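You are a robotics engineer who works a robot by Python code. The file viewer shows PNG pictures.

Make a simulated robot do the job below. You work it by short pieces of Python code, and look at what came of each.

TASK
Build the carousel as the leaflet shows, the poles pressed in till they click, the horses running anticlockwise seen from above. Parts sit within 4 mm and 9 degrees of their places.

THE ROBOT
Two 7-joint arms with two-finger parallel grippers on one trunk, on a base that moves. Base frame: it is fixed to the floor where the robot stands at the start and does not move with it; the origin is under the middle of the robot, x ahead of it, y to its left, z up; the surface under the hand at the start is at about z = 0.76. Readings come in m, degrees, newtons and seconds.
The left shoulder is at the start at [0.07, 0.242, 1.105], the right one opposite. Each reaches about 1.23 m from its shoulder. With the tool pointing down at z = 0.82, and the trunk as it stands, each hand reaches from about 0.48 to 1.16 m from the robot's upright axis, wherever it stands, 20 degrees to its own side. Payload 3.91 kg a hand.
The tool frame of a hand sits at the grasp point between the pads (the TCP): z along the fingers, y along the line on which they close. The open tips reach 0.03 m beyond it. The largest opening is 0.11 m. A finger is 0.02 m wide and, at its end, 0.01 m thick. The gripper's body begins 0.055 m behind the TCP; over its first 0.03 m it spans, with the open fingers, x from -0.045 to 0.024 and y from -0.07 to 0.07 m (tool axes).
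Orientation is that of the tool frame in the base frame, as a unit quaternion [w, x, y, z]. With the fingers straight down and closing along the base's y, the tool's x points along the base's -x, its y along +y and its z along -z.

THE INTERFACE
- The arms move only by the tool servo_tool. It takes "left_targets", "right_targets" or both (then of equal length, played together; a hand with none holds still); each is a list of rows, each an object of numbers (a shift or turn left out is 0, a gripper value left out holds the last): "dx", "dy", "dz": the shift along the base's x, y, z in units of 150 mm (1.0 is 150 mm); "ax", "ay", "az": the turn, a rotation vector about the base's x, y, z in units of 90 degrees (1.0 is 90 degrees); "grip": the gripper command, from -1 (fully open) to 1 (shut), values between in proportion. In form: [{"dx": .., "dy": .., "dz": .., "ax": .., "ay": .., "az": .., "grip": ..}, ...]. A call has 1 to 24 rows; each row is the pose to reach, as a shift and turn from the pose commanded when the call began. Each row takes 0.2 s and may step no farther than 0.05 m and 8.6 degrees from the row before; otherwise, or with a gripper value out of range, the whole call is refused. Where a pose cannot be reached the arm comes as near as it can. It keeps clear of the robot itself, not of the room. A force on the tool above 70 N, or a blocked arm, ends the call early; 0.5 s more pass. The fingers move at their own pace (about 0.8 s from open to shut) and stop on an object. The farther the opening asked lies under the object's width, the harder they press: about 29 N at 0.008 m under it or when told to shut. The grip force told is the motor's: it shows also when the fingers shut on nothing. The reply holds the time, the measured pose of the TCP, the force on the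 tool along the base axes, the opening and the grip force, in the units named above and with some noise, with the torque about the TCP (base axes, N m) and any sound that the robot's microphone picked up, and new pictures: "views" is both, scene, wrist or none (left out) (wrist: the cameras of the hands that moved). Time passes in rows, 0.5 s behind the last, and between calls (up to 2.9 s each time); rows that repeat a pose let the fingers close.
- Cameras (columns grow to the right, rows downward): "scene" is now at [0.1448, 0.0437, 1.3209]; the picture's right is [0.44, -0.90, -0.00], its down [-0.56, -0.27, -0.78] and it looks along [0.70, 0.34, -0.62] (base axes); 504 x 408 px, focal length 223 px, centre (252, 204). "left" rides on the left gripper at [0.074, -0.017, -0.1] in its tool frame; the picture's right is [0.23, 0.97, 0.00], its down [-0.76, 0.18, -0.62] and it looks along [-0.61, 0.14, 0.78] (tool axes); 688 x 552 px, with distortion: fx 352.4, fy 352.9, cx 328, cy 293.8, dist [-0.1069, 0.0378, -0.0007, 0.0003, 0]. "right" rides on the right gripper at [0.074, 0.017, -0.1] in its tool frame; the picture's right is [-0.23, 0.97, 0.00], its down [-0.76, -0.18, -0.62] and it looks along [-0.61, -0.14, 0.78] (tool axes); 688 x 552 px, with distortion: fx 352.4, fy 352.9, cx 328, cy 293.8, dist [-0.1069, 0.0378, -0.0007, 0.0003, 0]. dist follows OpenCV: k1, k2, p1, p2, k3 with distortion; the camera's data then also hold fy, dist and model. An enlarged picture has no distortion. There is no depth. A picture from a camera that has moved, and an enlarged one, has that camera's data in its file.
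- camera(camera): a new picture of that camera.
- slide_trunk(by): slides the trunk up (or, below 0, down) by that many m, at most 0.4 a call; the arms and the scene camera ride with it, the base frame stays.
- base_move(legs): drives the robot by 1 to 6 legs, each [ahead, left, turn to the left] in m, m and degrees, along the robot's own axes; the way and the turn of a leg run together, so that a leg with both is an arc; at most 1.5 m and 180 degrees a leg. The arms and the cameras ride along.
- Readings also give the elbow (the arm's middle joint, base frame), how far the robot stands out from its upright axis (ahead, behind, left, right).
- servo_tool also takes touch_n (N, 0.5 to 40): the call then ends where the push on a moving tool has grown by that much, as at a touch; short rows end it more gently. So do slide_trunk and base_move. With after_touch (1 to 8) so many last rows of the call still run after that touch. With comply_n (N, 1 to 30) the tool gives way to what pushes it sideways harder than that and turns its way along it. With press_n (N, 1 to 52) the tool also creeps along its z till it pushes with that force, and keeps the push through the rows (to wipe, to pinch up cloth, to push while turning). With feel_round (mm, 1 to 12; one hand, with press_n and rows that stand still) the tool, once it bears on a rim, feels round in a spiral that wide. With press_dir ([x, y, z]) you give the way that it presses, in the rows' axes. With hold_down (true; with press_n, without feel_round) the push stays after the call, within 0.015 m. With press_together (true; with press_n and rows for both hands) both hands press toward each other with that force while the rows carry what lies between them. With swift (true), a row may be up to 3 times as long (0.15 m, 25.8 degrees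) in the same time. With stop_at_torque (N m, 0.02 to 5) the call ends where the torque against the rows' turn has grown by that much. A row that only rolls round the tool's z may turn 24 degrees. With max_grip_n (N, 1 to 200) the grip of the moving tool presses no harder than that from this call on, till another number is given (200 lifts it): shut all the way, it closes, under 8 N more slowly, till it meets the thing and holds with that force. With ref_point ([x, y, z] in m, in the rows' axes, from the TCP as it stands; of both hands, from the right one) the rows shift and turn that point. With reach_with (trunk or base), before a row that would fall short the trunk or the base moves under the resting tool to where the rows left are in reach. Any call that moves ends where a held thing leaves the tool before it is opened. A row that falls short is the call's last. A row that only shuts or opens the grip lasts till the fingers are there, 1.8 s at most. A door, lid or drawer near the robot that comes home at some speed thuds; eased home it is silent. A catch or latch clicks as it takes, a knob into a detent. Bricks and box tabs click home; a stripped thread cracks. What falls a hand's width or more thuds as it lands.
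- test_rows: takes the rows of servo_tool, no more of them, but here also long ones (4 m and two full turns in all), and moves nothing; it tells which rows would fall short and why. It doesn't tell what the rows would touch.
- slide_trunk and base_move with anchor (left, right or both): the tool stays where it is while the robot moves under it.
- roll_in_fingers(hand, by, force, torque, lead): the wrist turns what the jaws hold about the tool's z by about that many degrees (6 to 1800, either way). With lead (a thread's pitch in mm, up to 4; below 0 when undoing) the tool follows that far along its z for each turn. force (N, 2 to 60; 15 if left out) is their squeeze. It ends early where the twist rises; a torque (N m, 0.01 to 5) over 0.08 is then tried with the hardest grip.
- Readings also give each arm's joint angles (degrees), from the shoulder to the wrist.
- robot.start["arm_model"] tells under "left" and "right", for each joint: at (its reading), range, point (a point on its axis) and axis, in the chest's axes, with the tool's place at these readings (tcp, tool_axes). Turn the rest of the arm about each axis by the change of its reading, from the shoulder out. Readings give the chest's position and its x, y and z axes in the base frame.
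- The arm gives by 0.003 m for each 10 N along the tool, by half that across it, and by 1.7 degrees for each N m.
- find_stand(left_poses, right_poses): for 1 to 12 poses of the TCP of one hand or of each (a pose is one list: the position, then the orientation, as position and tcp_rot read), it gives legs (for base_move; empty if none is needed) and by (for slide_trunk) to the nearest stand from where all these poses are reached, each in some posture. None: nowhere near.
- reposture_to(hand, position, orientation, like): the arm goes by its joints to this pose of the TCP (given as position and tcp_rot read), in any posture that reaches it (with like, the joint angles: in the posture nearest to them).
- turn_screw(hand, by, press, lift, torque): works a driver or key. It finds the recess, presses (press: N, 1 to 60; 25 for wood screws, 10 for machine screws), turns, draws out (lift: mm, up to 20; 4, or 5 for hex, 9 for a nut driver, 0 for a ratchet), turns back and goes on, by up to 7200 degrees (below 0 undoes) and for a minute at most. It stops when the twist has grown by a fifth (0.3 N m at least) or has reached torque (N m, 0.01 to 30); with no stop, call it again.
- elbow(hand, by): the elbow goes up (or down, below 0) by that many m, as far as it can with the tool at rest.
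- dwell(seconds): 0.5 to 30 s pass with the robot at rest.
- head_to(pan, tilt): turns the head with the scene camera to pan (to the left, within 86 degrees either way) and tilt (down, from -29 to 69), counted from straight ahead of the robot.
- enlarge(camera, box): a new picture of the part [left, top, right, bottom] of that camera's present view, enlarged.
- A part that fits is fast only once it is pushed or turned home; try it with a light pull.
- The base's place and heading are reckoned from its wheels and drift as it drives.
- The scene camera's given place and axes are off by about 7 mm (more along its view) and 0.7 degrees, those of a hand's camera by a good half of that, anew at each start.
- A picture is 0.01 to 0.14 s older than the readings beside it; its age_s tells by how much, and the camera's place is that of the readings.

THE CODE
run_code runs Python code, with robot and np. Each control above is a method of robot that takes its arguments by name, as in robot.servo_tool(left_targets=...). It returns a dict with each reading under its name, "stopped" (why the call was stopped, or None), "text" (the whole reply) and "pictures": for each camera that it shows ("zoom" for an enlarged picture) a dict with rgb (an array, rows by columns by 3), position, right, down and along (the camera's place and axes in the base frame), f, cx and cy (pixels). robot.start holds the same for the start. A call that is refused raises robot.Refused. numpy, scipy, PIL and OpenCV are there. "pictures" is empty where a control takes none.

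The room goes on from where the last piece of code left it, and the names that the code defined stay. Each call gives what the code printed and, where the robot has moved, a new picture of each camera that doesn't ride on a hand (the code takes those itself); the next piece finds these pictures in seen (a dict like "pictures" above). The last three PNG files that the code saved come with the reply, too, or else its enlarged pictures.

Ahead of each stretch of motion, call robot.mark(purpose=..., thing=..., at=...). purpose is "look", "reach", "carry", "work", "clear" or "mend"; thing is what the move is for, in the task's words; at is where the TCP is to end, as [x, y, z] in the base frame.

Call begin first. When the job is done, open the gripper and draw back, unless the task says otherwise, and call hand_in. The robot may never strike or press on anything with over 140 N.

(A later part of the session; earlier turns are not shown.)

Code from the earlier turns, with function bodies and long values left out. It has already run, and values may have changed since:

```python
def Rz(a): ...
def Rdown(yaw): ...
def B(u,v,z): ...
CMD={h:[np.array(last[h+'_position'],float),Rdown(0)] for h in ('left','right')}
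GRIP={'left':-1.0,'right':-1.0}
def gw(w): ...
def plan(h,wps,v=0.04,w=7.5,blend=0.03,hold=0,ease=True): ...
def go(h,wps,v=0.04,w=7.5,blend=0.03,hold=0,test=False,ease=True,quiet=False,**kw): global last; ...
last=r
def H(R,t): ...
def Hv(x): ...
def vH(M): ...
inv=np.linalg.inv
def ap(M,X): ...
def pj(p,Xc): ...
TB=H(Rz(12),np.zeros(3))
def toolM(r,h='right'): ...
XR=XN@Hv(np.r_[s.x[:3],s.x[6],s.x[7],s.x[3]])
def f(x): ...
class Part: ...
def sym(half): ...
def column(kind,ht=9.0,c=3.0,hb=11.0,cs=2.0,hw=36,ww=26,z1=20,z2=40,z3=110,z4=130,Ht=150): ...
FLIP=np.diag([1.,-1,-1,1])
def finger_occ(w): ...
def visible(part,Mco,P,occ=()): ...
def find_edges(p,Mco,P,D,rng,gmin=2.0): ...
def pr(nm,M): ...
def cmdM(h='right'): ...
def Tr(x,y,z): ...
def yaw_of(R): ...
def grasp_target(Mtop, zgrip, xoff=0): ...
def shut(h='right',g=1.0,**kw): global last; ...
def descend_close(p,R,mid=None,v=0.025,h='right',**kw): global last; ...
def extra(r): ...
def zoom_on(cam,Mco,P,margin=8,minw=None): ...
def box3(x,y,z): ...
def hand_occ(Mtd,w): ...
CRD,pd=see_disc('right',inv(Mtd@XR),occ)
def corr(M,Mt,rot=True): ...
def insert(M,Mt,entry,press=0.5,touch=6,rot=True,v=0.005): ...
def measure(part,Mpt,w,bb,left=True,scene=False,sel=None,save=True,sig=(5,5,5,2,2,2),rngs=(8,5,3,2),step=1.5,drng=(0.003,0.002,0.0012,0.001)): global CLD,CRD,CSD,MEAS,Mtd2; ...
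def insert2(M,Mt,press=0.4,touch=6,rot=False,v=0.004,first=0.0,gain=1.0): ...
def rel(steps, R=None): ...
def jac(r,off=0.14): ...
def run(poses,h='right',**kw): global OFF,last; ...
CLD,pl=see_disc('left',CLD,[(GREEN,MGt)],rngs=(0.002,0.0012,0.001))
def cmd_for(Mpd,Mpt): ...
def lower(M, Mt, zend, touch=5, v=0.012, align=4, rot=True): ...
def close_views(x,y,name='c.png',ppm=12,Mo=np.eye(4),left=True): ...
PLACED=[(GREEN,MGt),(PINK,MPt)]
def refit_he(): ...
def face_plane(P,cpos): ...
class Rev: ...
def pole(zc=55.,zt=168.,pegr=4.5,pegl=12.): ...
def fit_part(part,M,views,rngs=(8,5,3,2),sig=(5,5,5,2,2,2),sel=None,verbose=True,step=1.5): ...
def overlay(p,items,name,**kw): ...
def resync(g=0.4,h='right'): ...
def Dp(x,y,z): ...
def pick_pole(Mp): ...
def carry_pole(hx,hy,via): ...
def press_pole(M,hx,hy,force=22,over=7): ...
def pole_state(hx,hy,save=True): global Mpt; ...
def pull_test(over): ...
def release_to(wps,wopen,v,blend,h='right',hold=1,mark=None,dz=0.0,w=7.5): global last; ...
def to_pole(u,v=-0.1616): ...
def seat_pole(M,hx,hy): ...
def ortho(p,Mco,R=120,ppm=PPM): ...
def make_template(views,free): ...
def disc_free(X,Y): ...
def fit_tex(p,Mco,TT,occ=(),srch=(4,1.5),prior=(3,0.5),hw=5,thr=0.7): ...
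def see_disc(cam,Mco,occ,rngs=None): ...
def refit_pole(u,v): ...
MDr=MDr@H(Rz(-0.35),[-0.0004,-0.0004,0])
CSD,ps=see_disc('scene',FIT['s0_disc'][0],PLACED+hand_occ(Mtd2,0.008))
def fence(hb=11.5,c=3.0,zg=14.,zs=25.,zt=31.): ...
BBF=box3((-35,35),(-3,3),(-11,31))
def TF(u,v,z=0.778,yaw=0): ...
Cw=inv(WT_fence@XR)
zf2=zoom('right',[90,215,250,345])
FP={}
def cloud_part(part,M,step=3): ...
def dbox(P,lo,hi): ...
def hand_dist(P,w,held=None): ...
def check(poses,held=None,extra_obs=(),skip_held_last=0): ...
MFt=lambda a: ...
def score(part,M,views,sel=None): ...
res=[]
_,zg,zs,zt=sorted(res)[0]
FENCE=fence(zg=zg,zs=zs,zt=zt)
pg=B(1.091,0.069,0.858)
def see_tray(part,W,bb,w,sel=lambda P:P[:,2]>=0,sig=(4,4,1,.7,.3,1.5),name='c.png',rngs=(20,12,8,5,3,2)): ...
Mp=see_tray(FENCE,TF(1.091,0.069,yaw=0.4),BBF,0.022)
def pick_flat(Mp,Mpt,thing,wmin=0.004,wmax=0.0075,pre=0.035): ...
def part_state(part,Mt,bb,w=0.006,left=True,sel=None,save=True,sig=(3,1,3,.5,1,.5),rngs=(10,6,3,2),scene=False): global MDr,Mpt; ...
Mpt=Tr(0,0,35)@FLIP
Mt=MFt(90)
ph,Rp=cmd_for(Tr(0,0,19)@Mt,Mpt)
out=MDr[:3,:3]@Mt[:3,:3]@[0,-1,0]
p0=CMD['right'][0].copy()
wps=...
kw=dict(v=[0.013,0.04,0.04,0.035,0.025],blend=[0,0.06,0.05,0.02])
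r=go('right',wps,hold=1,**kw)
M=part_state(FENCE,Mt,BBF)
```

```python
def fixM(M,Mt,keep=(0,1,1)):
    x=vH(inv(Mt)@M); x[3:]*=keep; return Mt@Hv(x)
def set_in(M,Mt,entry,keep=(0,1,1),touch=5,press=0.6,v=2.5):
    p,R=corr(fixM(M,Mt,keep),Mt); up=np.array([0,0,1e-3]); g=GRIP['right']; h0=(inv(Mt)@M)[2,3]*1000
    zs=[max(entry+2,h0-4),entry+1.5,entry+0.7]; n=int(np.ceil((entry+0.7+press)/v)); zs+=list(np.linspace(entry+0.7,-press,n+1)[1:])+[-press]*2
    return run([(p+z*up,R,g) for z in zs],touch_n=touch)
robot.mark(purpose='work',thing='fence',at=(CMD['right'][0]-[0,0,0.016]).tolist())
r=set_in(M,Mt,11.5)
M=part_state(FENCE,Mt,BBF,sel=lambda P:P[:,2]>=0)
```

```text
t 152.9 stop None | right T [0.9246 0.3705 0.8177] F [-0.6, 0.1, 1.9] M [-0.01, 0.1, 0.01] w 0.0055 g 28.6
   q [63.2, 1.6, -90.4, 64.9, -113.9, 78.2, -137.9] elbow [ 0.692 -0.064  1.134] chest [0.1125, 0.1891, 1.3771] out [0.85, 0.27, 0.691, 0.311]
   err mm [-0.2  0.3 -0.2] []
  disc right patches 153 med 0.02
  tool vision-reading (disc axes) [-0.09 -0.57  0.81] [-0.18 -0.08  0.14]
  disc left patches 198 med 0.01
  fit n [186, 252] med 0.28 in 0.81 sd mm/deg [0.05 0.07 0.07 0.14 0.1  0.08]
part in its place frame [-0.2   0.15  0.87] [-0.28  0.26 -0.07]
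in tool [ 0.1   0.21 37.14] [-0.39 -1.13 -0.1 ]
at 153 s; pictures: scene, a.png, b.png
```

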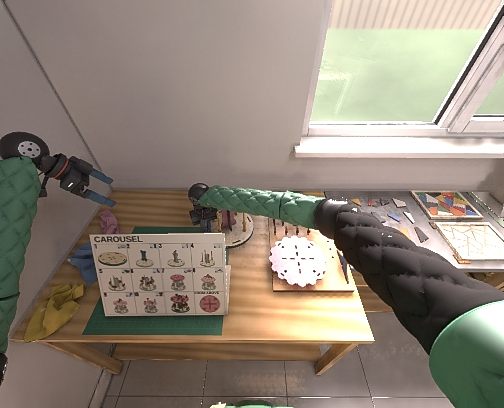

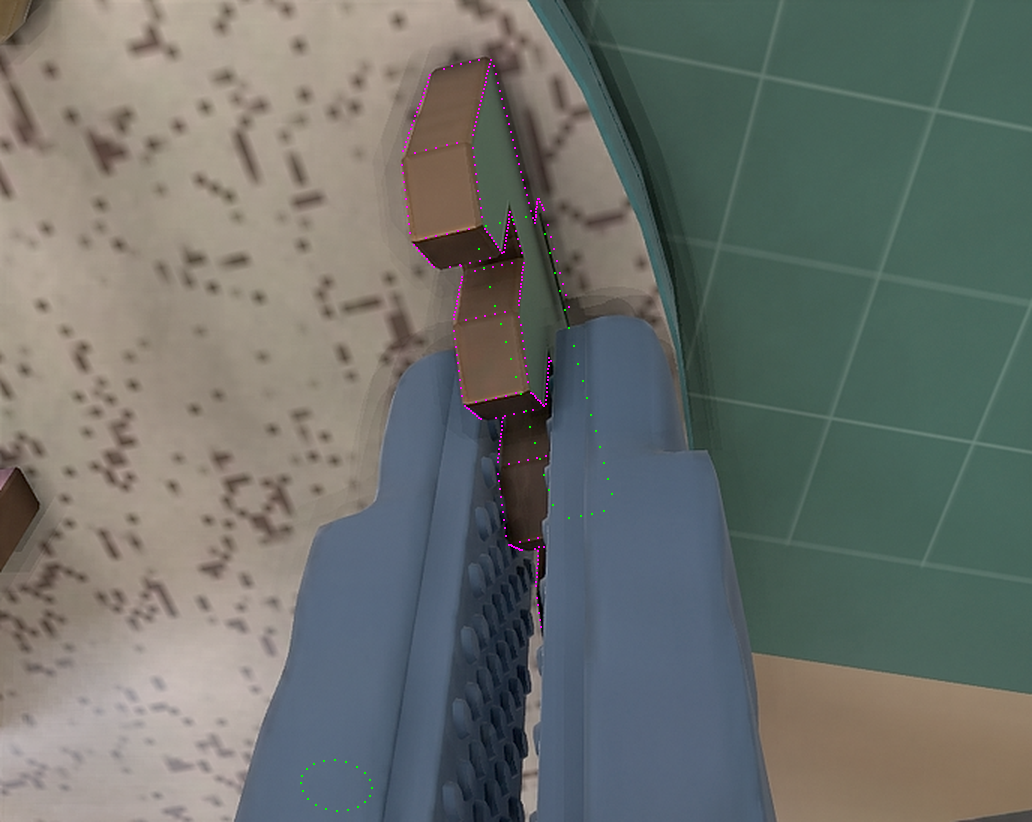

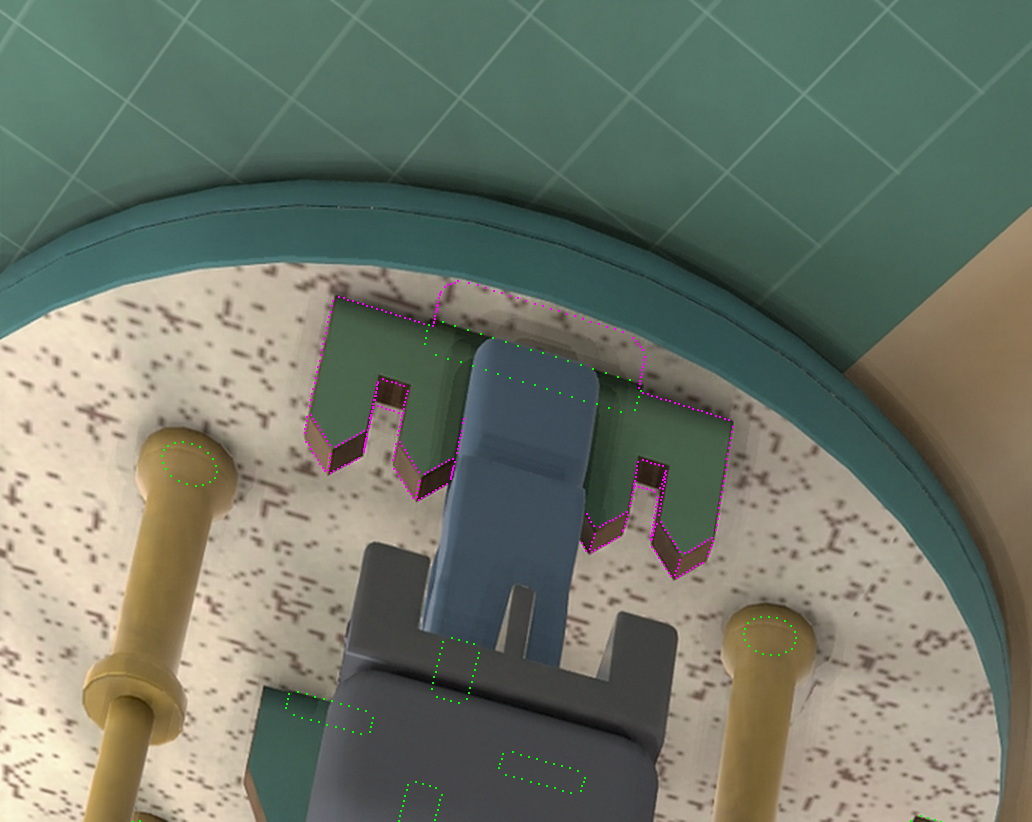

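```python
def outward(Mt): return MDr[:3,:3]@Mt[:3,:3]@[0,-1,0]
p0,R0_=CMD['right']; p0=p0.copy(); out=outward(Mt); pg=B(1.090,0.0295,0.858)
wps=[(p0+[0,0,0.035],None),(np.r_[(p0+0.004*out)[:2],0.93],None),(np.r_[(p0+0.012*out)[:2],1.035],None),(B(1.075,0.07,0.99),Rdown(12.5),0.022),(pg,None)]
kw=dict(v=[0.025,0.035,0.04,0.045,0.035],blend=[0,0.02,0.045,0.06])
GRIP['right']=gw(0.022); b=check(plan('right',wps,**kw)); GRIP['right']=1.0; assert min(x[0] for x in b.values())>6
robot.mark(purpose='clear',thing='fence',at=(p0+[0,0,0.2]).tolist())
release_to(wps,0.022,dz=-1.0,mark=dict(purpose='reach',thing='fence',at=(pg-[0,0,0.045]).tolist()),**kw)
PLACED.append((FENCE,Mt))
Mp=see_tray(FENCE,TF(1.090,0.0295,yaw=0.4),BBF,0.022)
def verify(part,Mt,bb,cam='left',name='a.png',sel=lambda P:P[:,2]>=0,sig=(2,0.4,2,2,1,1)):
    global CLD,CSD
    occ=[x for x in PLACED if not np.allclose(x[1],Mt)]+hand_occ(inv(MDr)@toolM(last),last['right_width'])
    if cam=='left': CLD,_=see_disc('left',CLD,PLACED); C=CLD
    else: CSD,_=see_disc('scene',CSD,PLACED); C=CSD
    p=zoom_on(cam,C@Mt,bb,8); M=fit_part(part,Mt,[(p,C,occ)],sel=sel,sig=sig,rngs=(6,3,2)); pr('placed',inv(Mt)@M)
    if name: overlay(p,[(part,C@Mt)],name,occ=[(o,C@m) for o,m in occ])
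    return M
verify(FENCE,Mt,BBF)
```

```text
clearance mm (row): {'finger': (np.float64(37.7), 0), 'body': (np.float64(7.7), 0), 'back': (np.float64(17.1), 0), 'flange': (np.float64(25.8), 0), 'wrist': (np.float64(44.4), 0), 'cam': (np.float64(38.7), 0)}
opened 0.0224 [0.6, -0.5, 0.2] None []
t 158.4 stop None | right T [1.0886 0.0305 0.8589] F [0.9, -1.2, -0.3] M [-0.04, -0.02, 0.0] w 0.0224 g 0.1
   q [65.8, 21.9, -81.8, 60.7, -109.5, 77.6, -141.3] elbow [ 0.679 -0.253  1.171] chest [0.114, 0.1872, 1.3777] out [1.013, 0.27, 0.69, 0.498]
   err mm [-1.5  0.7  0.9] deg [-0.1  -0.13  0.24]
   >> ["right joints allow a turn about the tool's z of: [330.0, -30.0]"]
  fit n [353] med 0.27 in 0.93 sd mm/deg [0.11 0.05 0.19 0.09 0.11 0.04]
in tool [-1.35 -0.9  80.45] [-0.06  0.02  0.18]
in table [1090.14   29.47  778.45] [-0.06 -0.08  0.57]
  disc left patches 297 med 0.01
  fit n [371] med 0.23 in 0.81 sd mm/deg [0.07 0.17 0.19 0.25 0.16 0.19]
placed [-0.33 -0.01  0.25] [-0.94  0.06  0.05]
at 158 s; pictures: scene, c.png, a.png
```

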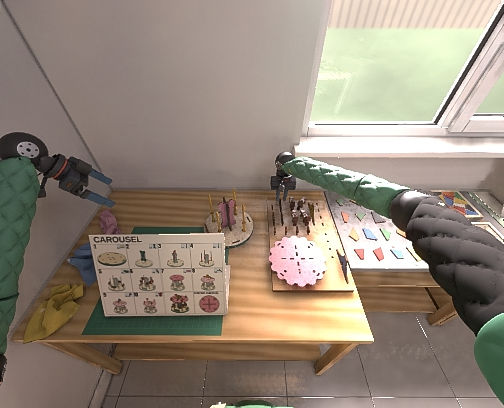

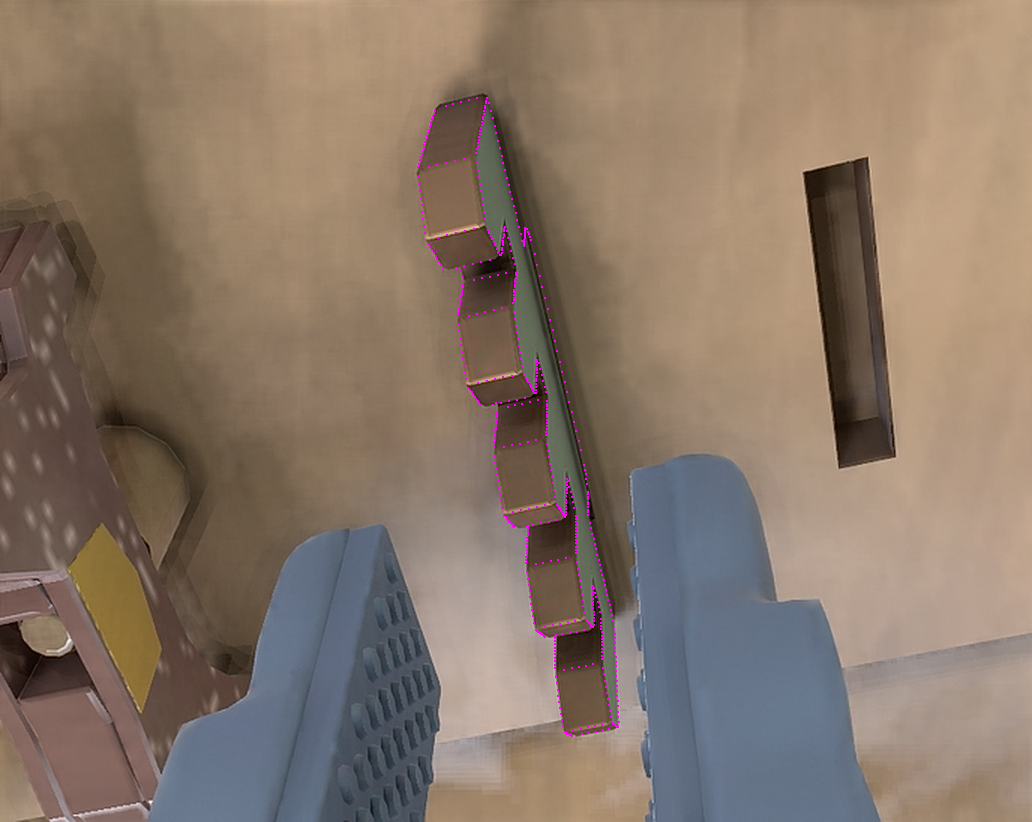

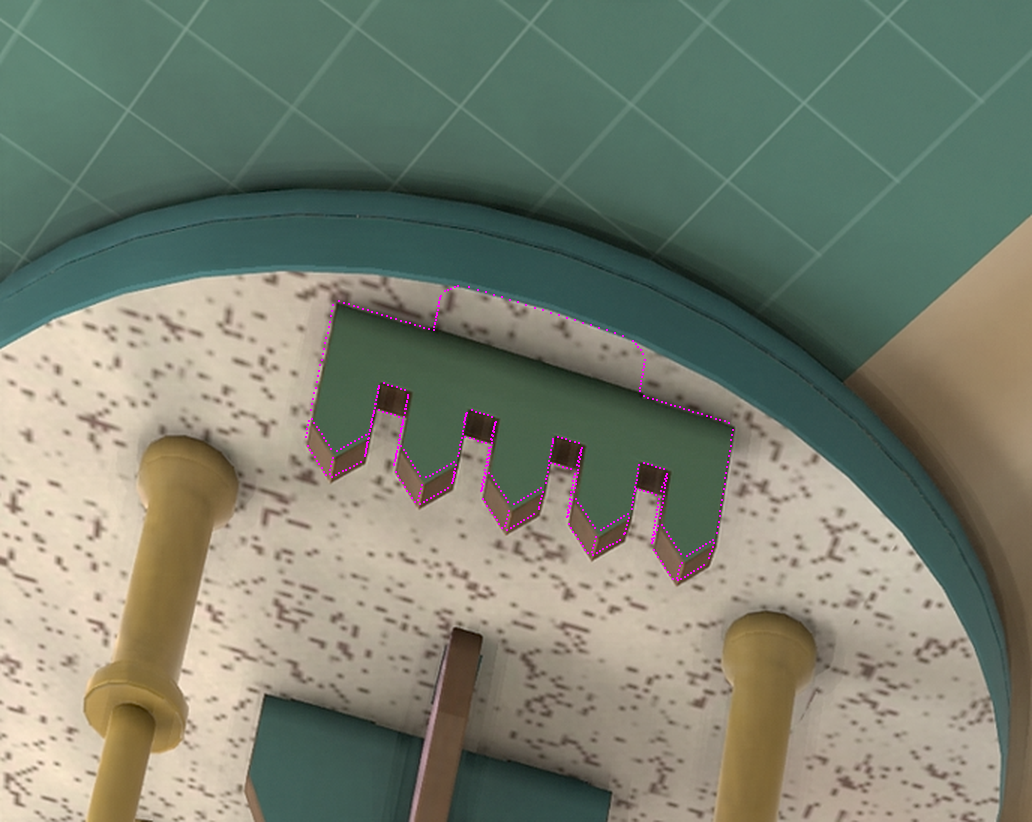

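```python
Mpt=Tr(0,0,34.5)@FLIP
pick_flat(Mp,Mpt,'fence')
Mt=MFt(0); ph,Rp=cmd_for(Tr(0,0,20)@Mt,Mpt); out=outward(Mt)
p0=CMD['right'][0].copy()
wps=[(p0+[0,0,0.022],None),(B(1.09,0.05,0.93),None),(B(1.088,0.24,0.945),Rz(10)@Rp),(np.r_[(ph+0.012*out)[:2],0.935],Rp),(np.r_[(ph+0.003*out)[:2],0.87],Rp),(ph,Rp)]
kw=dict(v=[0.008,0.035,0.04,0.035,0.03,0.02],blend=[0,0.05,0.04,0.03,0.015])
b=check(plan('right',wps,**kw),held=(Mpt,BBF)); t=go('right',wps,test=True); assert min(x[0] for x in b.values())>6 and 'every row' in t
robot.mark(purpose='carry',thing='fence',at=(ph-[0,0,0.02]).tolist())
r=go('right',wps,hold=1,**kw); assert r['stopped'] is None; resync()
M=part_state(FENCE,Mt,BBF)
close_views((-40,40),(-10,10),Mo=Mt)
```

```text
t 160.2 stop None | right T [1.0919 0.0298 0.8128] F [0.4, -1.7, -0.2] M [-0.04, 0.0, -0.04] w 0.0056 g 28.9
   q [63.9, 19.6, -82.6, 55.5, -110.0, 74.6, -143.5] elbow [ 0.679 -0.232  1.155] chest [0.1142, 0.1871, 1.3777] out [1.017, 0.27, 0.69, 0.476]
   err mm [1.  0.9 0.3] ["right joints allow a turn about the tool's z of: [330.0, -20.0]"]
  clearance mm (row): {'finger': (np.float64(21.7), 13), 'body': (np.float64(8.0), 19), 'back': (np.float64(18.5), 19), 'flange': (np.float64(28.4), 19), 'wrist': (np.float64(55.4), 19), 'cam': (np.float64(39.9), 19), 'held': (np.float64(21.6), 12)}
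16 rows: every row is in reach
t 164.6 stop None | right T [1.0578 0.3192 0.8335] F [0.5, 0.1, -0.4] M [0.02, 0.02, -0.01] w 0.0056 g 29.1
   q [63.8, -3.0, -80.1, 43.9, -116.4, 78.2, -67.0] elbow [ 0.693 -0.019  1.147] chest [0.1131, 0.1887, 1.3767] out [0.982, 0.27, 0.692, 0.308]
   err mm [ 1.9 -0.1 -1.2] deg [ 0.1  -0.04  0.28]
   >> ["right joints allow a turn about the tool's z of: [250.0, -100.0]"]
  disc right patches 191 med 0.02
  tool vision-reading (disc axes) [-0.39 -0.08 -0.41] [-0.01  0.18  0.02]
  disc left patches 291 med 0.01
  fit n [204, 170] med 0.28 in 0.87 sd mm/deg [0.07 0.04 0.11 0.07 0.15 0.07]
part in its place frame [ 0.03 -1.04 18.59] [0.05 0.03 0.39]
in tool [ 1.25  0.   34.31] [-0.03 -0.07 -0.08]
at 165 s; pictures: scene, a.png, b.png, c.png
```

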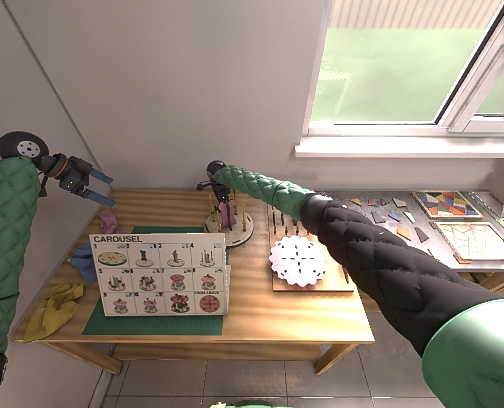

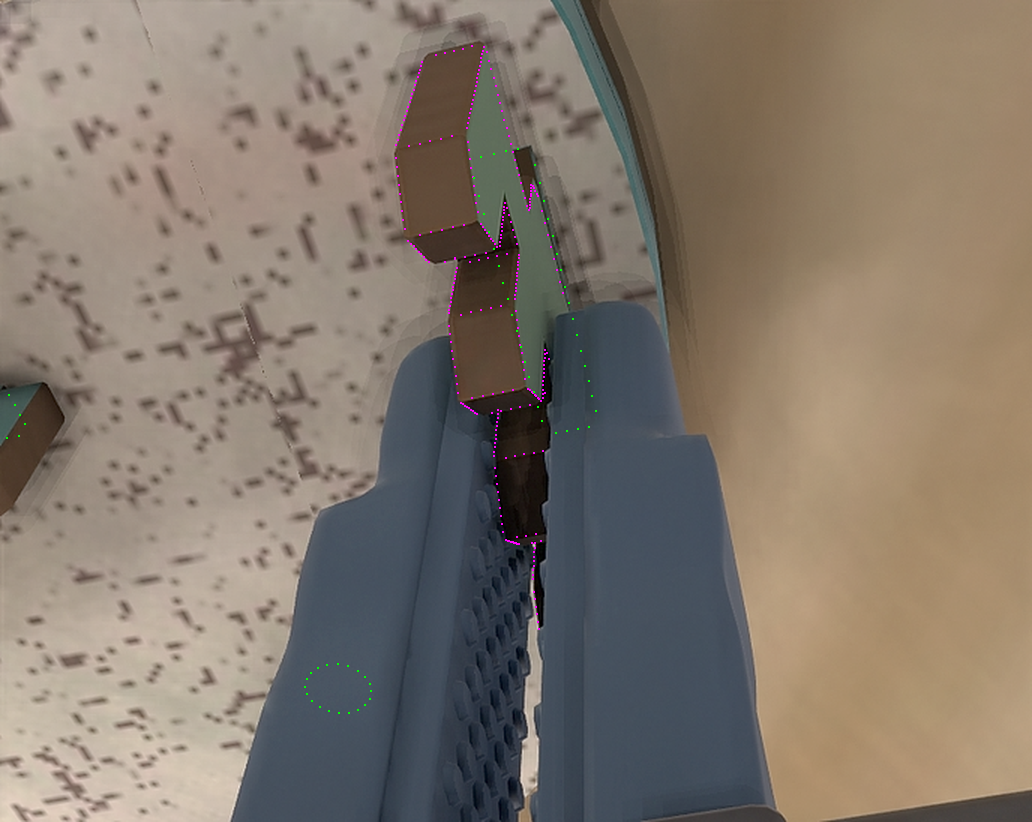

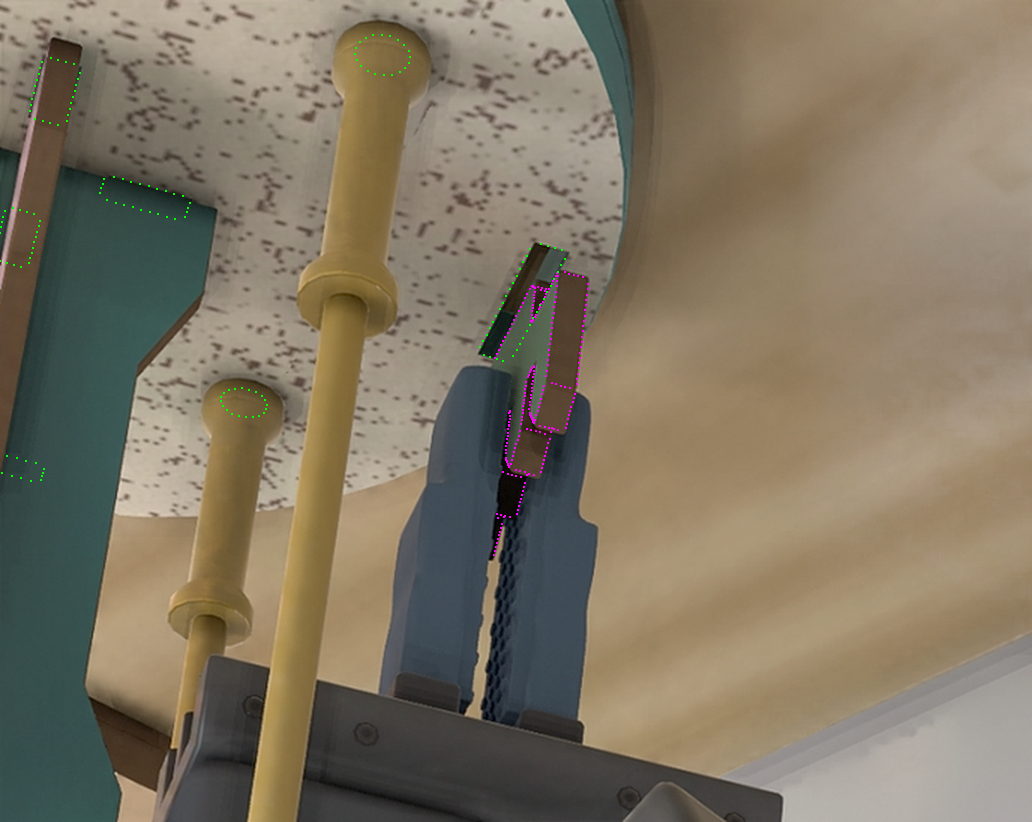

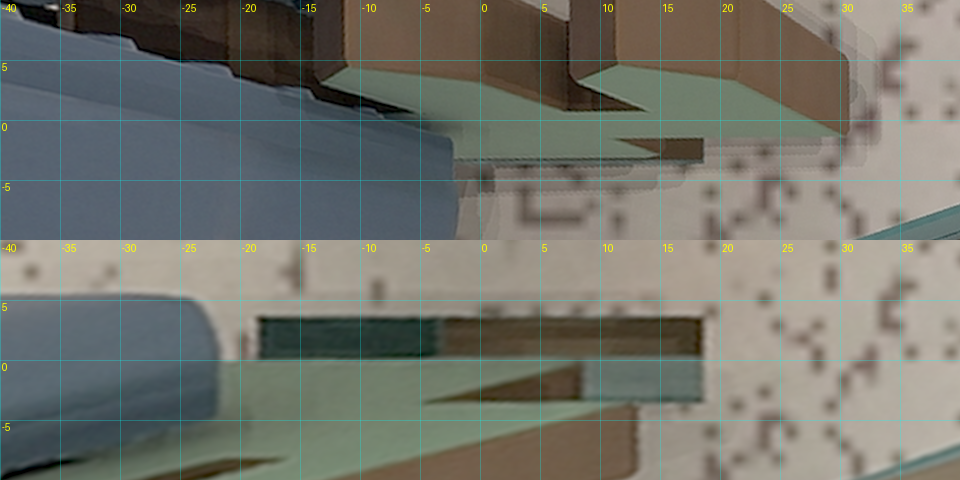

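```python
robot.mark(purpose='work',thing='fence',at=(CMD['right'][0]-[0,0,0.0186]).tolist())
r=set_in(M,Mt,11.5)
M=part_state(FENCE,Mt,BBF,sel=lambda P:P[:,2]>=0)
```

```text
t 166.3 stop stopped in row 6 (right hand): the force on the tool changed by as much as was asked; the commanded pose now lies on the row's line, as far along as the tool got | right T [1.0568 0.3172 0.824 ] F [1.3, -0.6, -1.6] M [-0.01, -0.06, 0.05] w 0.0056 g 28.8
   q [63.5, -3.1, -80.4, 43.4, -116.6, 77.6, -66.6] elbow [ 0.692 -0.017  1.144] chest [0.1135, 0.1889, 1.3767] out [0.981, 0.27, 0.692, 0.308]
   err mm [ 1.5 -1.5  0. ] []
  disc right patches 163 med 0.02
  tool vision-reading (disc axes) [0.   1.42 0.6 ] [0.07 0.28 0.02]
  disc left patches 282 med 0.01
  fit n [181, 145] med 0.25 in 0.89 sd mm/deg [0.07 0.06 0.12 0.1  0.16 0.08]
part in its place frame [-0.1   0.34 10.09] [-0.03  0.36 -0.01]
in tool [ 1.12  0.02 34.29] [-0.11 -0.29 -0.2 ]
at 166 s; pictures: scene, a.png, b.png
```

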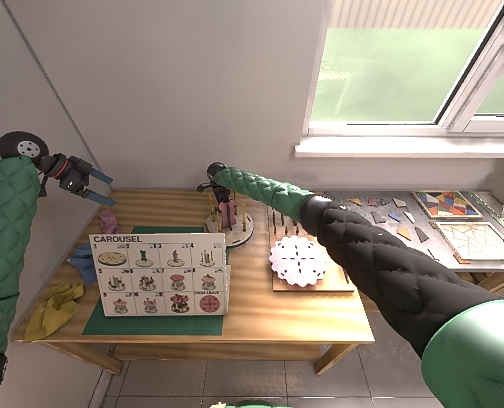

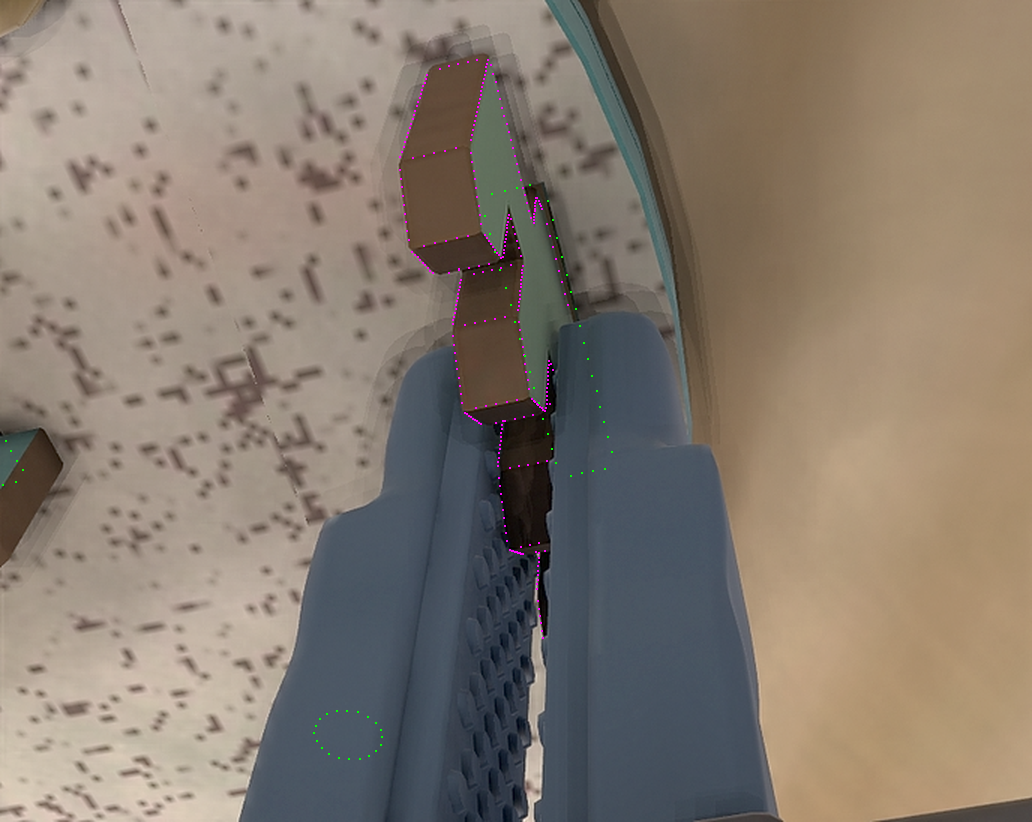

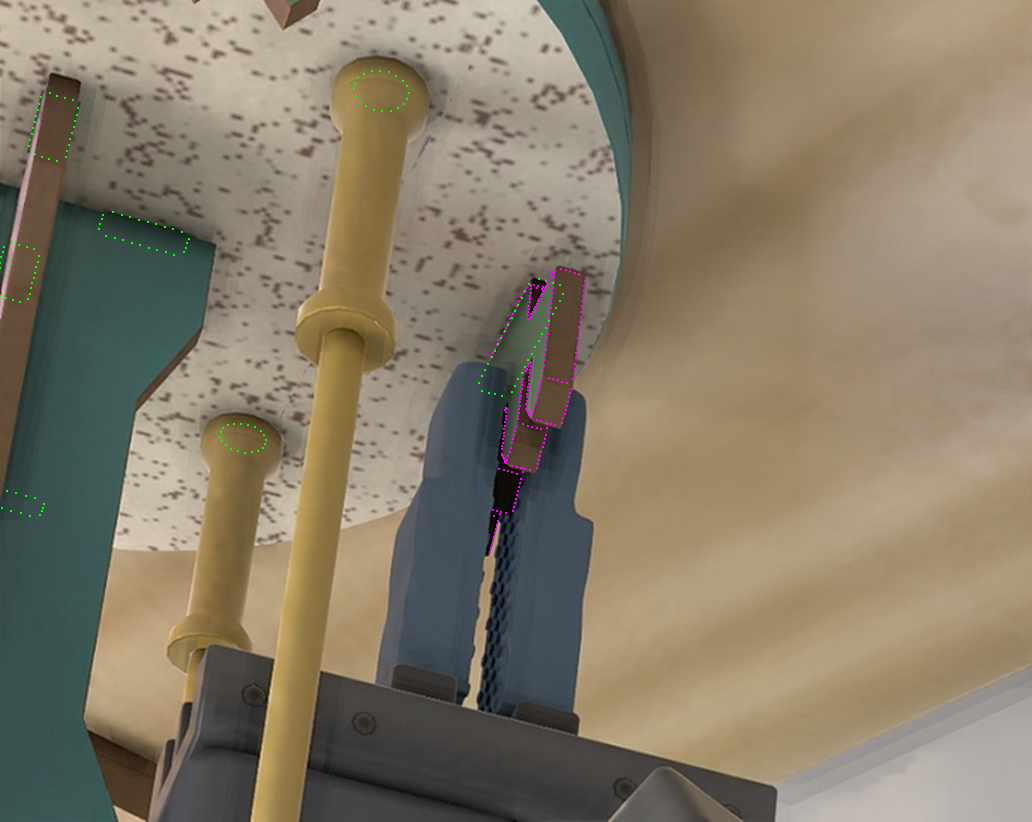

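```python
def push_home(M,Mt,side=0.0,along=0.0,touch=12,press=1.0):
    h0=(inv(Mt)@M)[2,3]*1000; d=Mt[:3,:3]@[along,side,0]; n=int(np.ceil((h0+press)/2.5))
    zs=list(np.linspace(0,-(h0+press),n+1)[1:])
    return run(rel([(d[0],d[1],z) for z in zs+[zs[-1]]*2]),touch_n=touch)
r=push_home(M,Mt,side=-0.4,along=-0.3)
M=part_state(FENCE,Mt,BBF,sel=lambda P:P[:,2]>=0)
```

```text
t 167.9 stop None | right T [1.056  0.3177 0.8148] F [2.2, -2.3, 0.4] M [-0.05, -0.02, 0.04] w 0.0056 g 28.8
   q [63.2, -4.0, -80.6, 41.6, -116.6, 76.8, -67.4] elbow [ 0.691 -0.01   1.14 ] chest [0.1131, 0.1885, 1.3767] out [0.982, 0.27, 0.691, 0.309]
   err mm [ 0.  -1.2  1.9] []
  disc right patches 143 med 0.02
  tool vision-reading (disc axes) [ 1.27  0.31 -0.09] [ 0.08  0.16 -0.02]
  disc left patches 276 med 0.01
  fit n [187, 145] med 0.31 in 0.88 sd mm/deg [0.08 0.06 0.12 0.1  0.15 0.08]
part in its place frame [ 0.03 -0.24  0.65] [ 0.1   0.42 -0.03]
in tool [ 1.19  0.01 34.16] [-0.07 -0.25 -0.21]
at 168 s; pictures: scene, a.png, b.png
```

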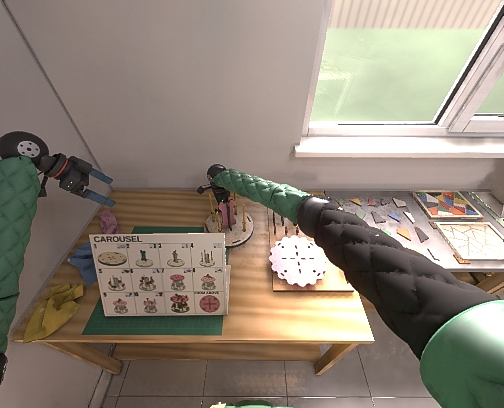

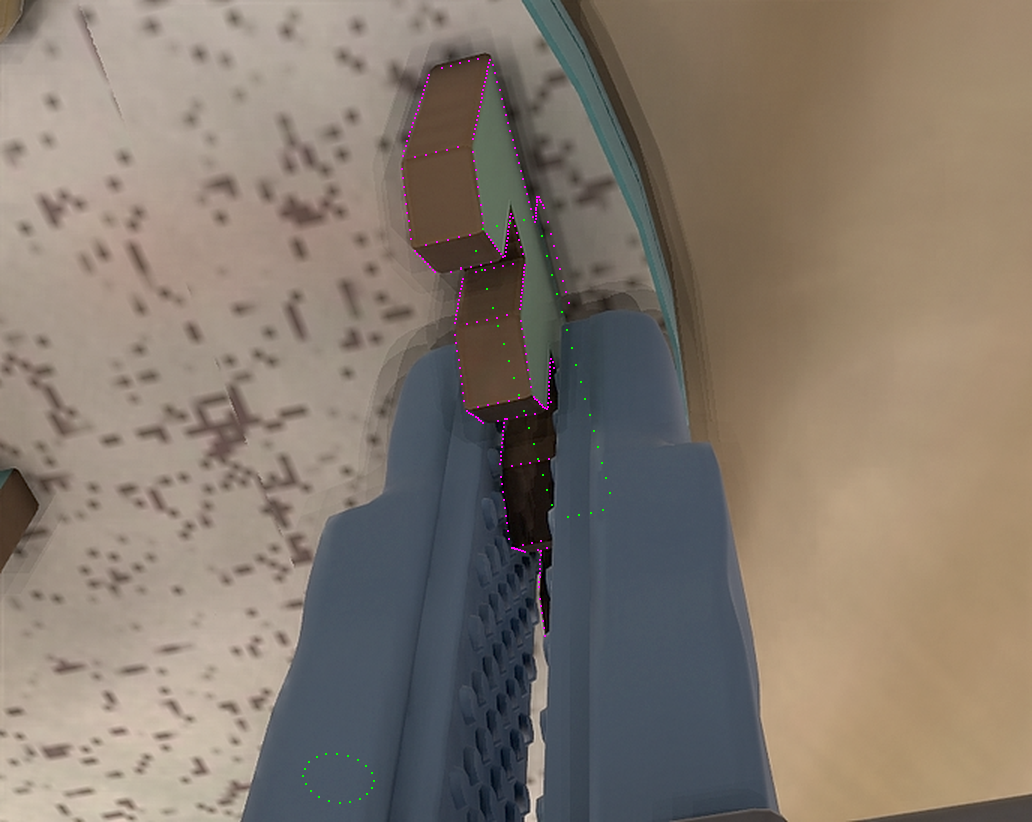

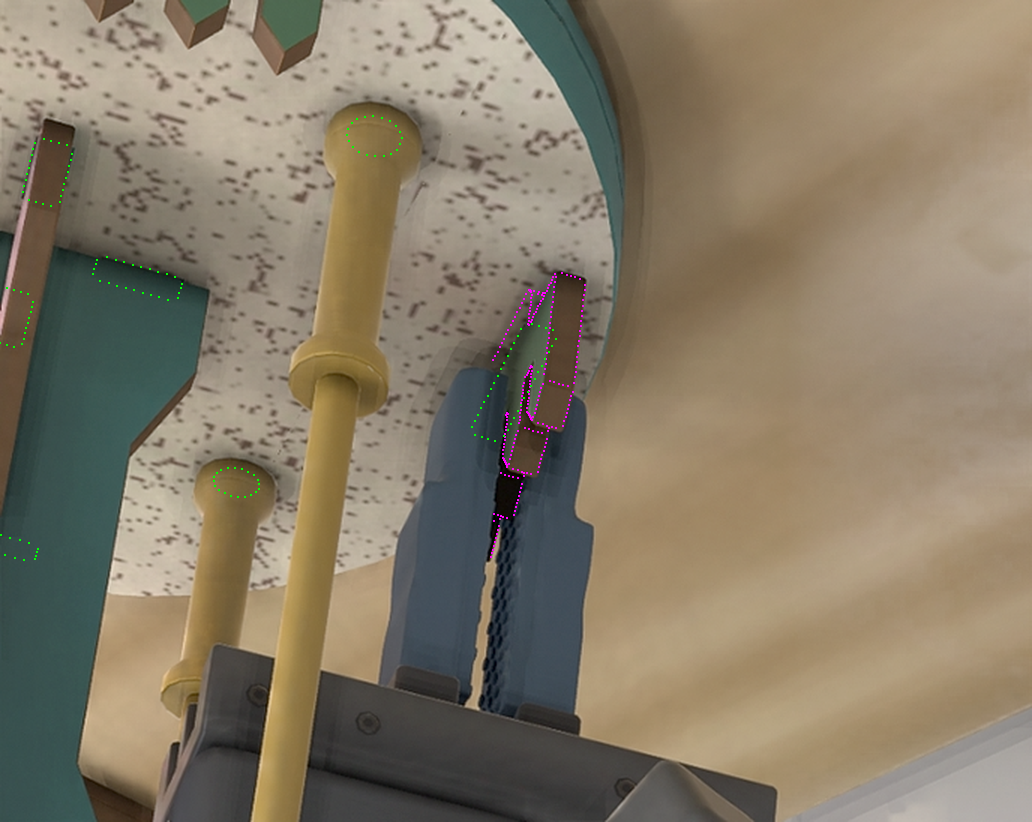

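```python
p0,R0_=CMD['right']; p0=p0.copy(); out=outward(Mt); pg=B(1.000,0.069,0.858)
wps=[(p0+[0,0,0.035],None),(np.r_[(p0+0.003*out)[:2],0.87],None),(np.r_[(p0+0.014*out)[:2],0.945],None),(B(1.088,0.225,0.955),Rdown(12-100)),(pg+B(0.01,0.015,0.055),Rdown(12-179.5)),(pg,None)]
kw=dict(v=[0.025,0.03,0.035,0.04,0.04,0.025],blend=[0,0.01,0.03,0.04,0.03])
GRIP['right']=gw(0.022); b=check(plan('right',wps,**kw)); t=go('right',wps,test=True); GRIP['right']=1.0; assert min(x[0] for x in b.values())>6 and 'every row' in t
robot.mark(purpose='clear',thing='fence',at=(p0+[0,0,0.13]).tolist())
release_to(wps,0.022,dz=-0.8,mark=dict(purpose='reach',thing='fence',at=(pg-[0,0,0.045]).tolist()),**kw)
PLACED.append((FENCE,Mt))
Mp=see_tray(FENCE,TF(1.000,0.069,yaw=180.5),BBF,0.022)
verify(FENCE,Mt,BBF)
```

```text
clearance mm (row): {'finger': (np.float64(13.7), 7), 'body': (np.float64(8.1), 0), 'back': (np.float64(18.3), 0), 'flange': (np.float64(26.1), 0), 'wrist': (np.float64(43.6), 0), 'cam': (np.float64(38.5), 0)}
21 rows: every row is in reach
opened 0.0224 [0.2, 0.0, -0.9] None []
t 174.8 stop None | right T [1.0007 0.0702 0.859 ] F [0.0, -0.2, -0.6] M [0.0, -0.01, 0.0] w 0.0224 g 0.0
   q [53.4, 23.7, -65.9, 76.9, -124.2, 88.9, 45.7] elbow [ 0.627 -0.272  1.088] chest [0.1122, 0.1868, 1.3774] out [0.964, 0.27, 0.69, 0.525]
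   err mm [0.4 1.3 1. ] deg [-0.34 -0.04  0.24]
   >> ["right joints allow a turn about the tool's z of: [150.0, -220.0]"]
  fit n [348] med 0.28 in 0.87 sd mm/deg [0.12 0.04 0.2  0.1  0.12 0.04]
in tool [-0.77  1.32 81.17] [0.21 0.06 0.29]
in table [999.86  68.37 777.84] [   0.03   -0.21 -179.55]
  disc left patches 290 med 0.01
  fit n [275] med 0.19 in 0.91 sd mm/deg [0.59 0.14 0.42 0.16 0.18 0.07]
placed [ 0.38 -0.15  0.89] [ 0.3  -0.26  0.06]
at 175 s; pictures: scene, c.png, a.png
```

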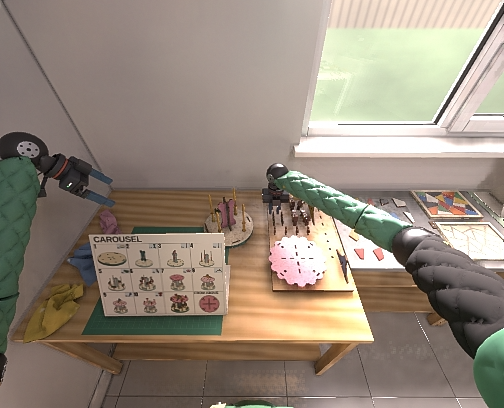

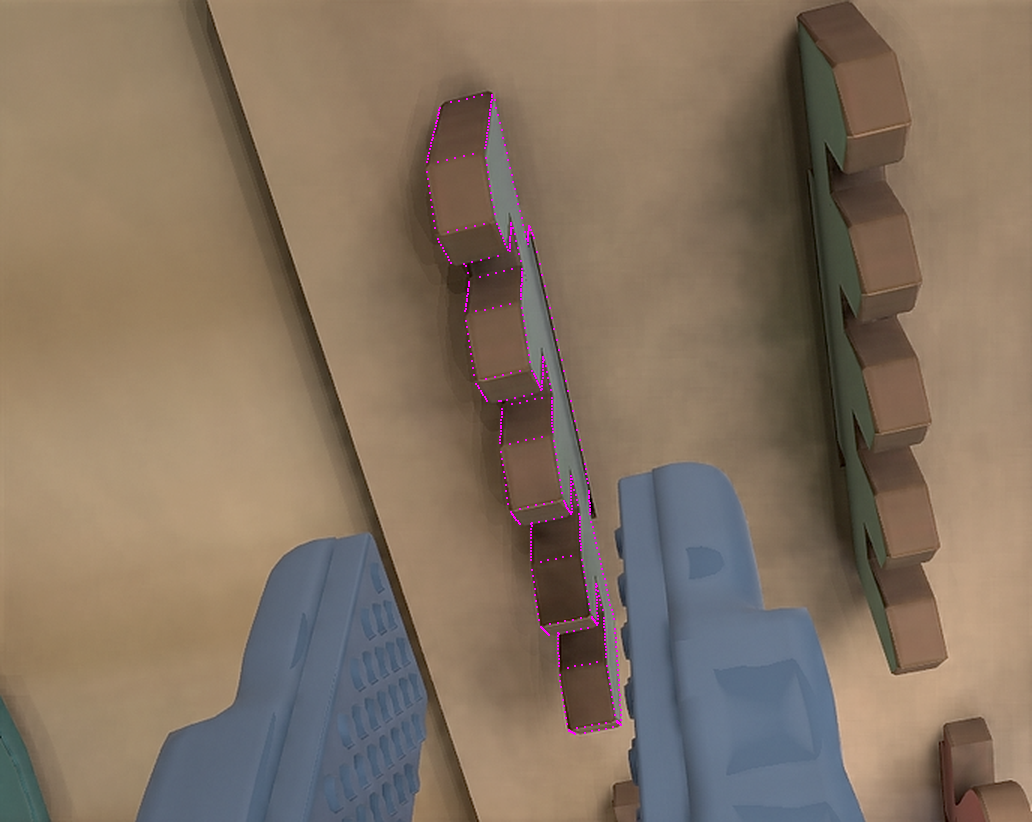

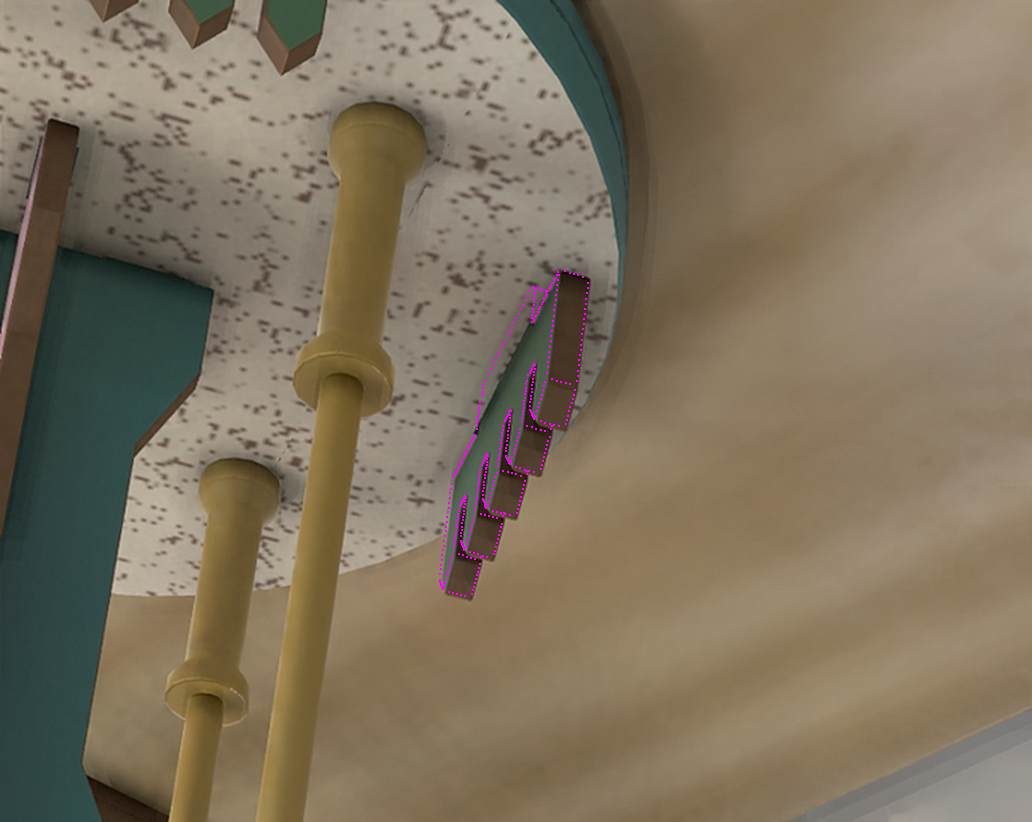

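```python
Mpt=Tr(0,0,34.5)@FLIP
pick_flat(Mp,Mpt,'fence')
Mt=MFt(270); ph,Rp=cmd_for(Tr(0,0,20)@Mt,Mpt); out=outward(Mt)
p0=CMD['right'][0].copy()
wps=[(p0+[0,0,0.022],None),(p0+B(0.003,0.008,0.048),None),(np.r_[(ph+0.05*out)[:2],0.862],Rp),(np.r_[(ph+0.003*out)[:2],0.858],Rp),(ph,Rp)]
kw=dict(v=[0.008,0.02,0.03,0.02,0.012],blend=[0,0.015,0.02,0.015])
b=check(plan('right',wps,**kw),held=(Mpt,BBF)); t=go('right',wps,test=True); assert min(x[0] for x in b.values())>6 and 'every row' in t
robot.mark(purpose='carry',thing='fence',at=(ph-[0,0,0.02]).tolist())
r=go('right',wps,hold=1,**kw); assert r['stopped'] is None; resync()
M=part_state(FENCE,Mt,BBF)
close_views((-40,40),(-10,10),Mo=Mt,left=False)
```

```text
t 176.6 stop None | right T [0.9994 0.0667 0.8137] F [-0.3, 0.2, 0.9] M [0.01, -0.01, 0.01] w 0.0053 g 29.1
   q [51.3, 22.4, -66.2, 73.3, -126.0, 85.8, 44.4] elbow [ 0.616 -0.261  1.067] chest [0.1122, 0.187, 1.3769] out [0.964, 0.27, 0.69, 0.513]
   err mm [ 0.2 -1.6  1.9] ["right joints allow a turn about the tool's z of: [150.0, -220.0]"]
  clearance mm (row): {'finger': (np.float64(43.9), 12), 'body': (np.float64(8.0), 12), 'back': (np.float64(18.5), 12), 'flange': (np.float64(28.4), 12), 'wrist': (np.float64(55.4), 12), 'cam': (np.float64(39.9), 12), 'held': (np.float64(38.2), 12)}
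8 rows: every row is in reach
t 179.5 stop None | right T [1.0038 0.1859 0.8347] F [-0.5, 0.3, 0.3] M [-0.01, 0.03, 0.01] w 0.0049 g 29.2
   q [56.0, 13.9, -71.5, 68.6, -124.0, 85.6, 26.5] elbow [ 0.656 -0.181  1.088] chest [0.1137, 0.1878, 1.3772] out [0.966, 0.27, 0.691, 0.431]
   err mm [-1.6 -1.4  0.4] deg [-0.07  0.23 -0.01]
   >> ["right joints allow a turn about the tool's z of: [160.0, -200.0]"]
  disc right patches 198 med 0.01
  tool vision-reading (disc axes) [ 1.05 -0.84 -0.37] [ 0.1  -0.07  0.02]
  disc left patches 290 med 0.01
  fit n [199, 54] med 0.26 in 0.89 sd mm/deg [0.08 0.04 0.09 0.08 0.12 0.08]
part in its place frame [-0.98 -1.05 20.57] [ 0.09 -0.22  0.03]
in tool [ 0.21  0.09 33.94] [-0.09  0.37 -0.02]
at 180 s; pictures: scene, a.png, b.png, c.png
```

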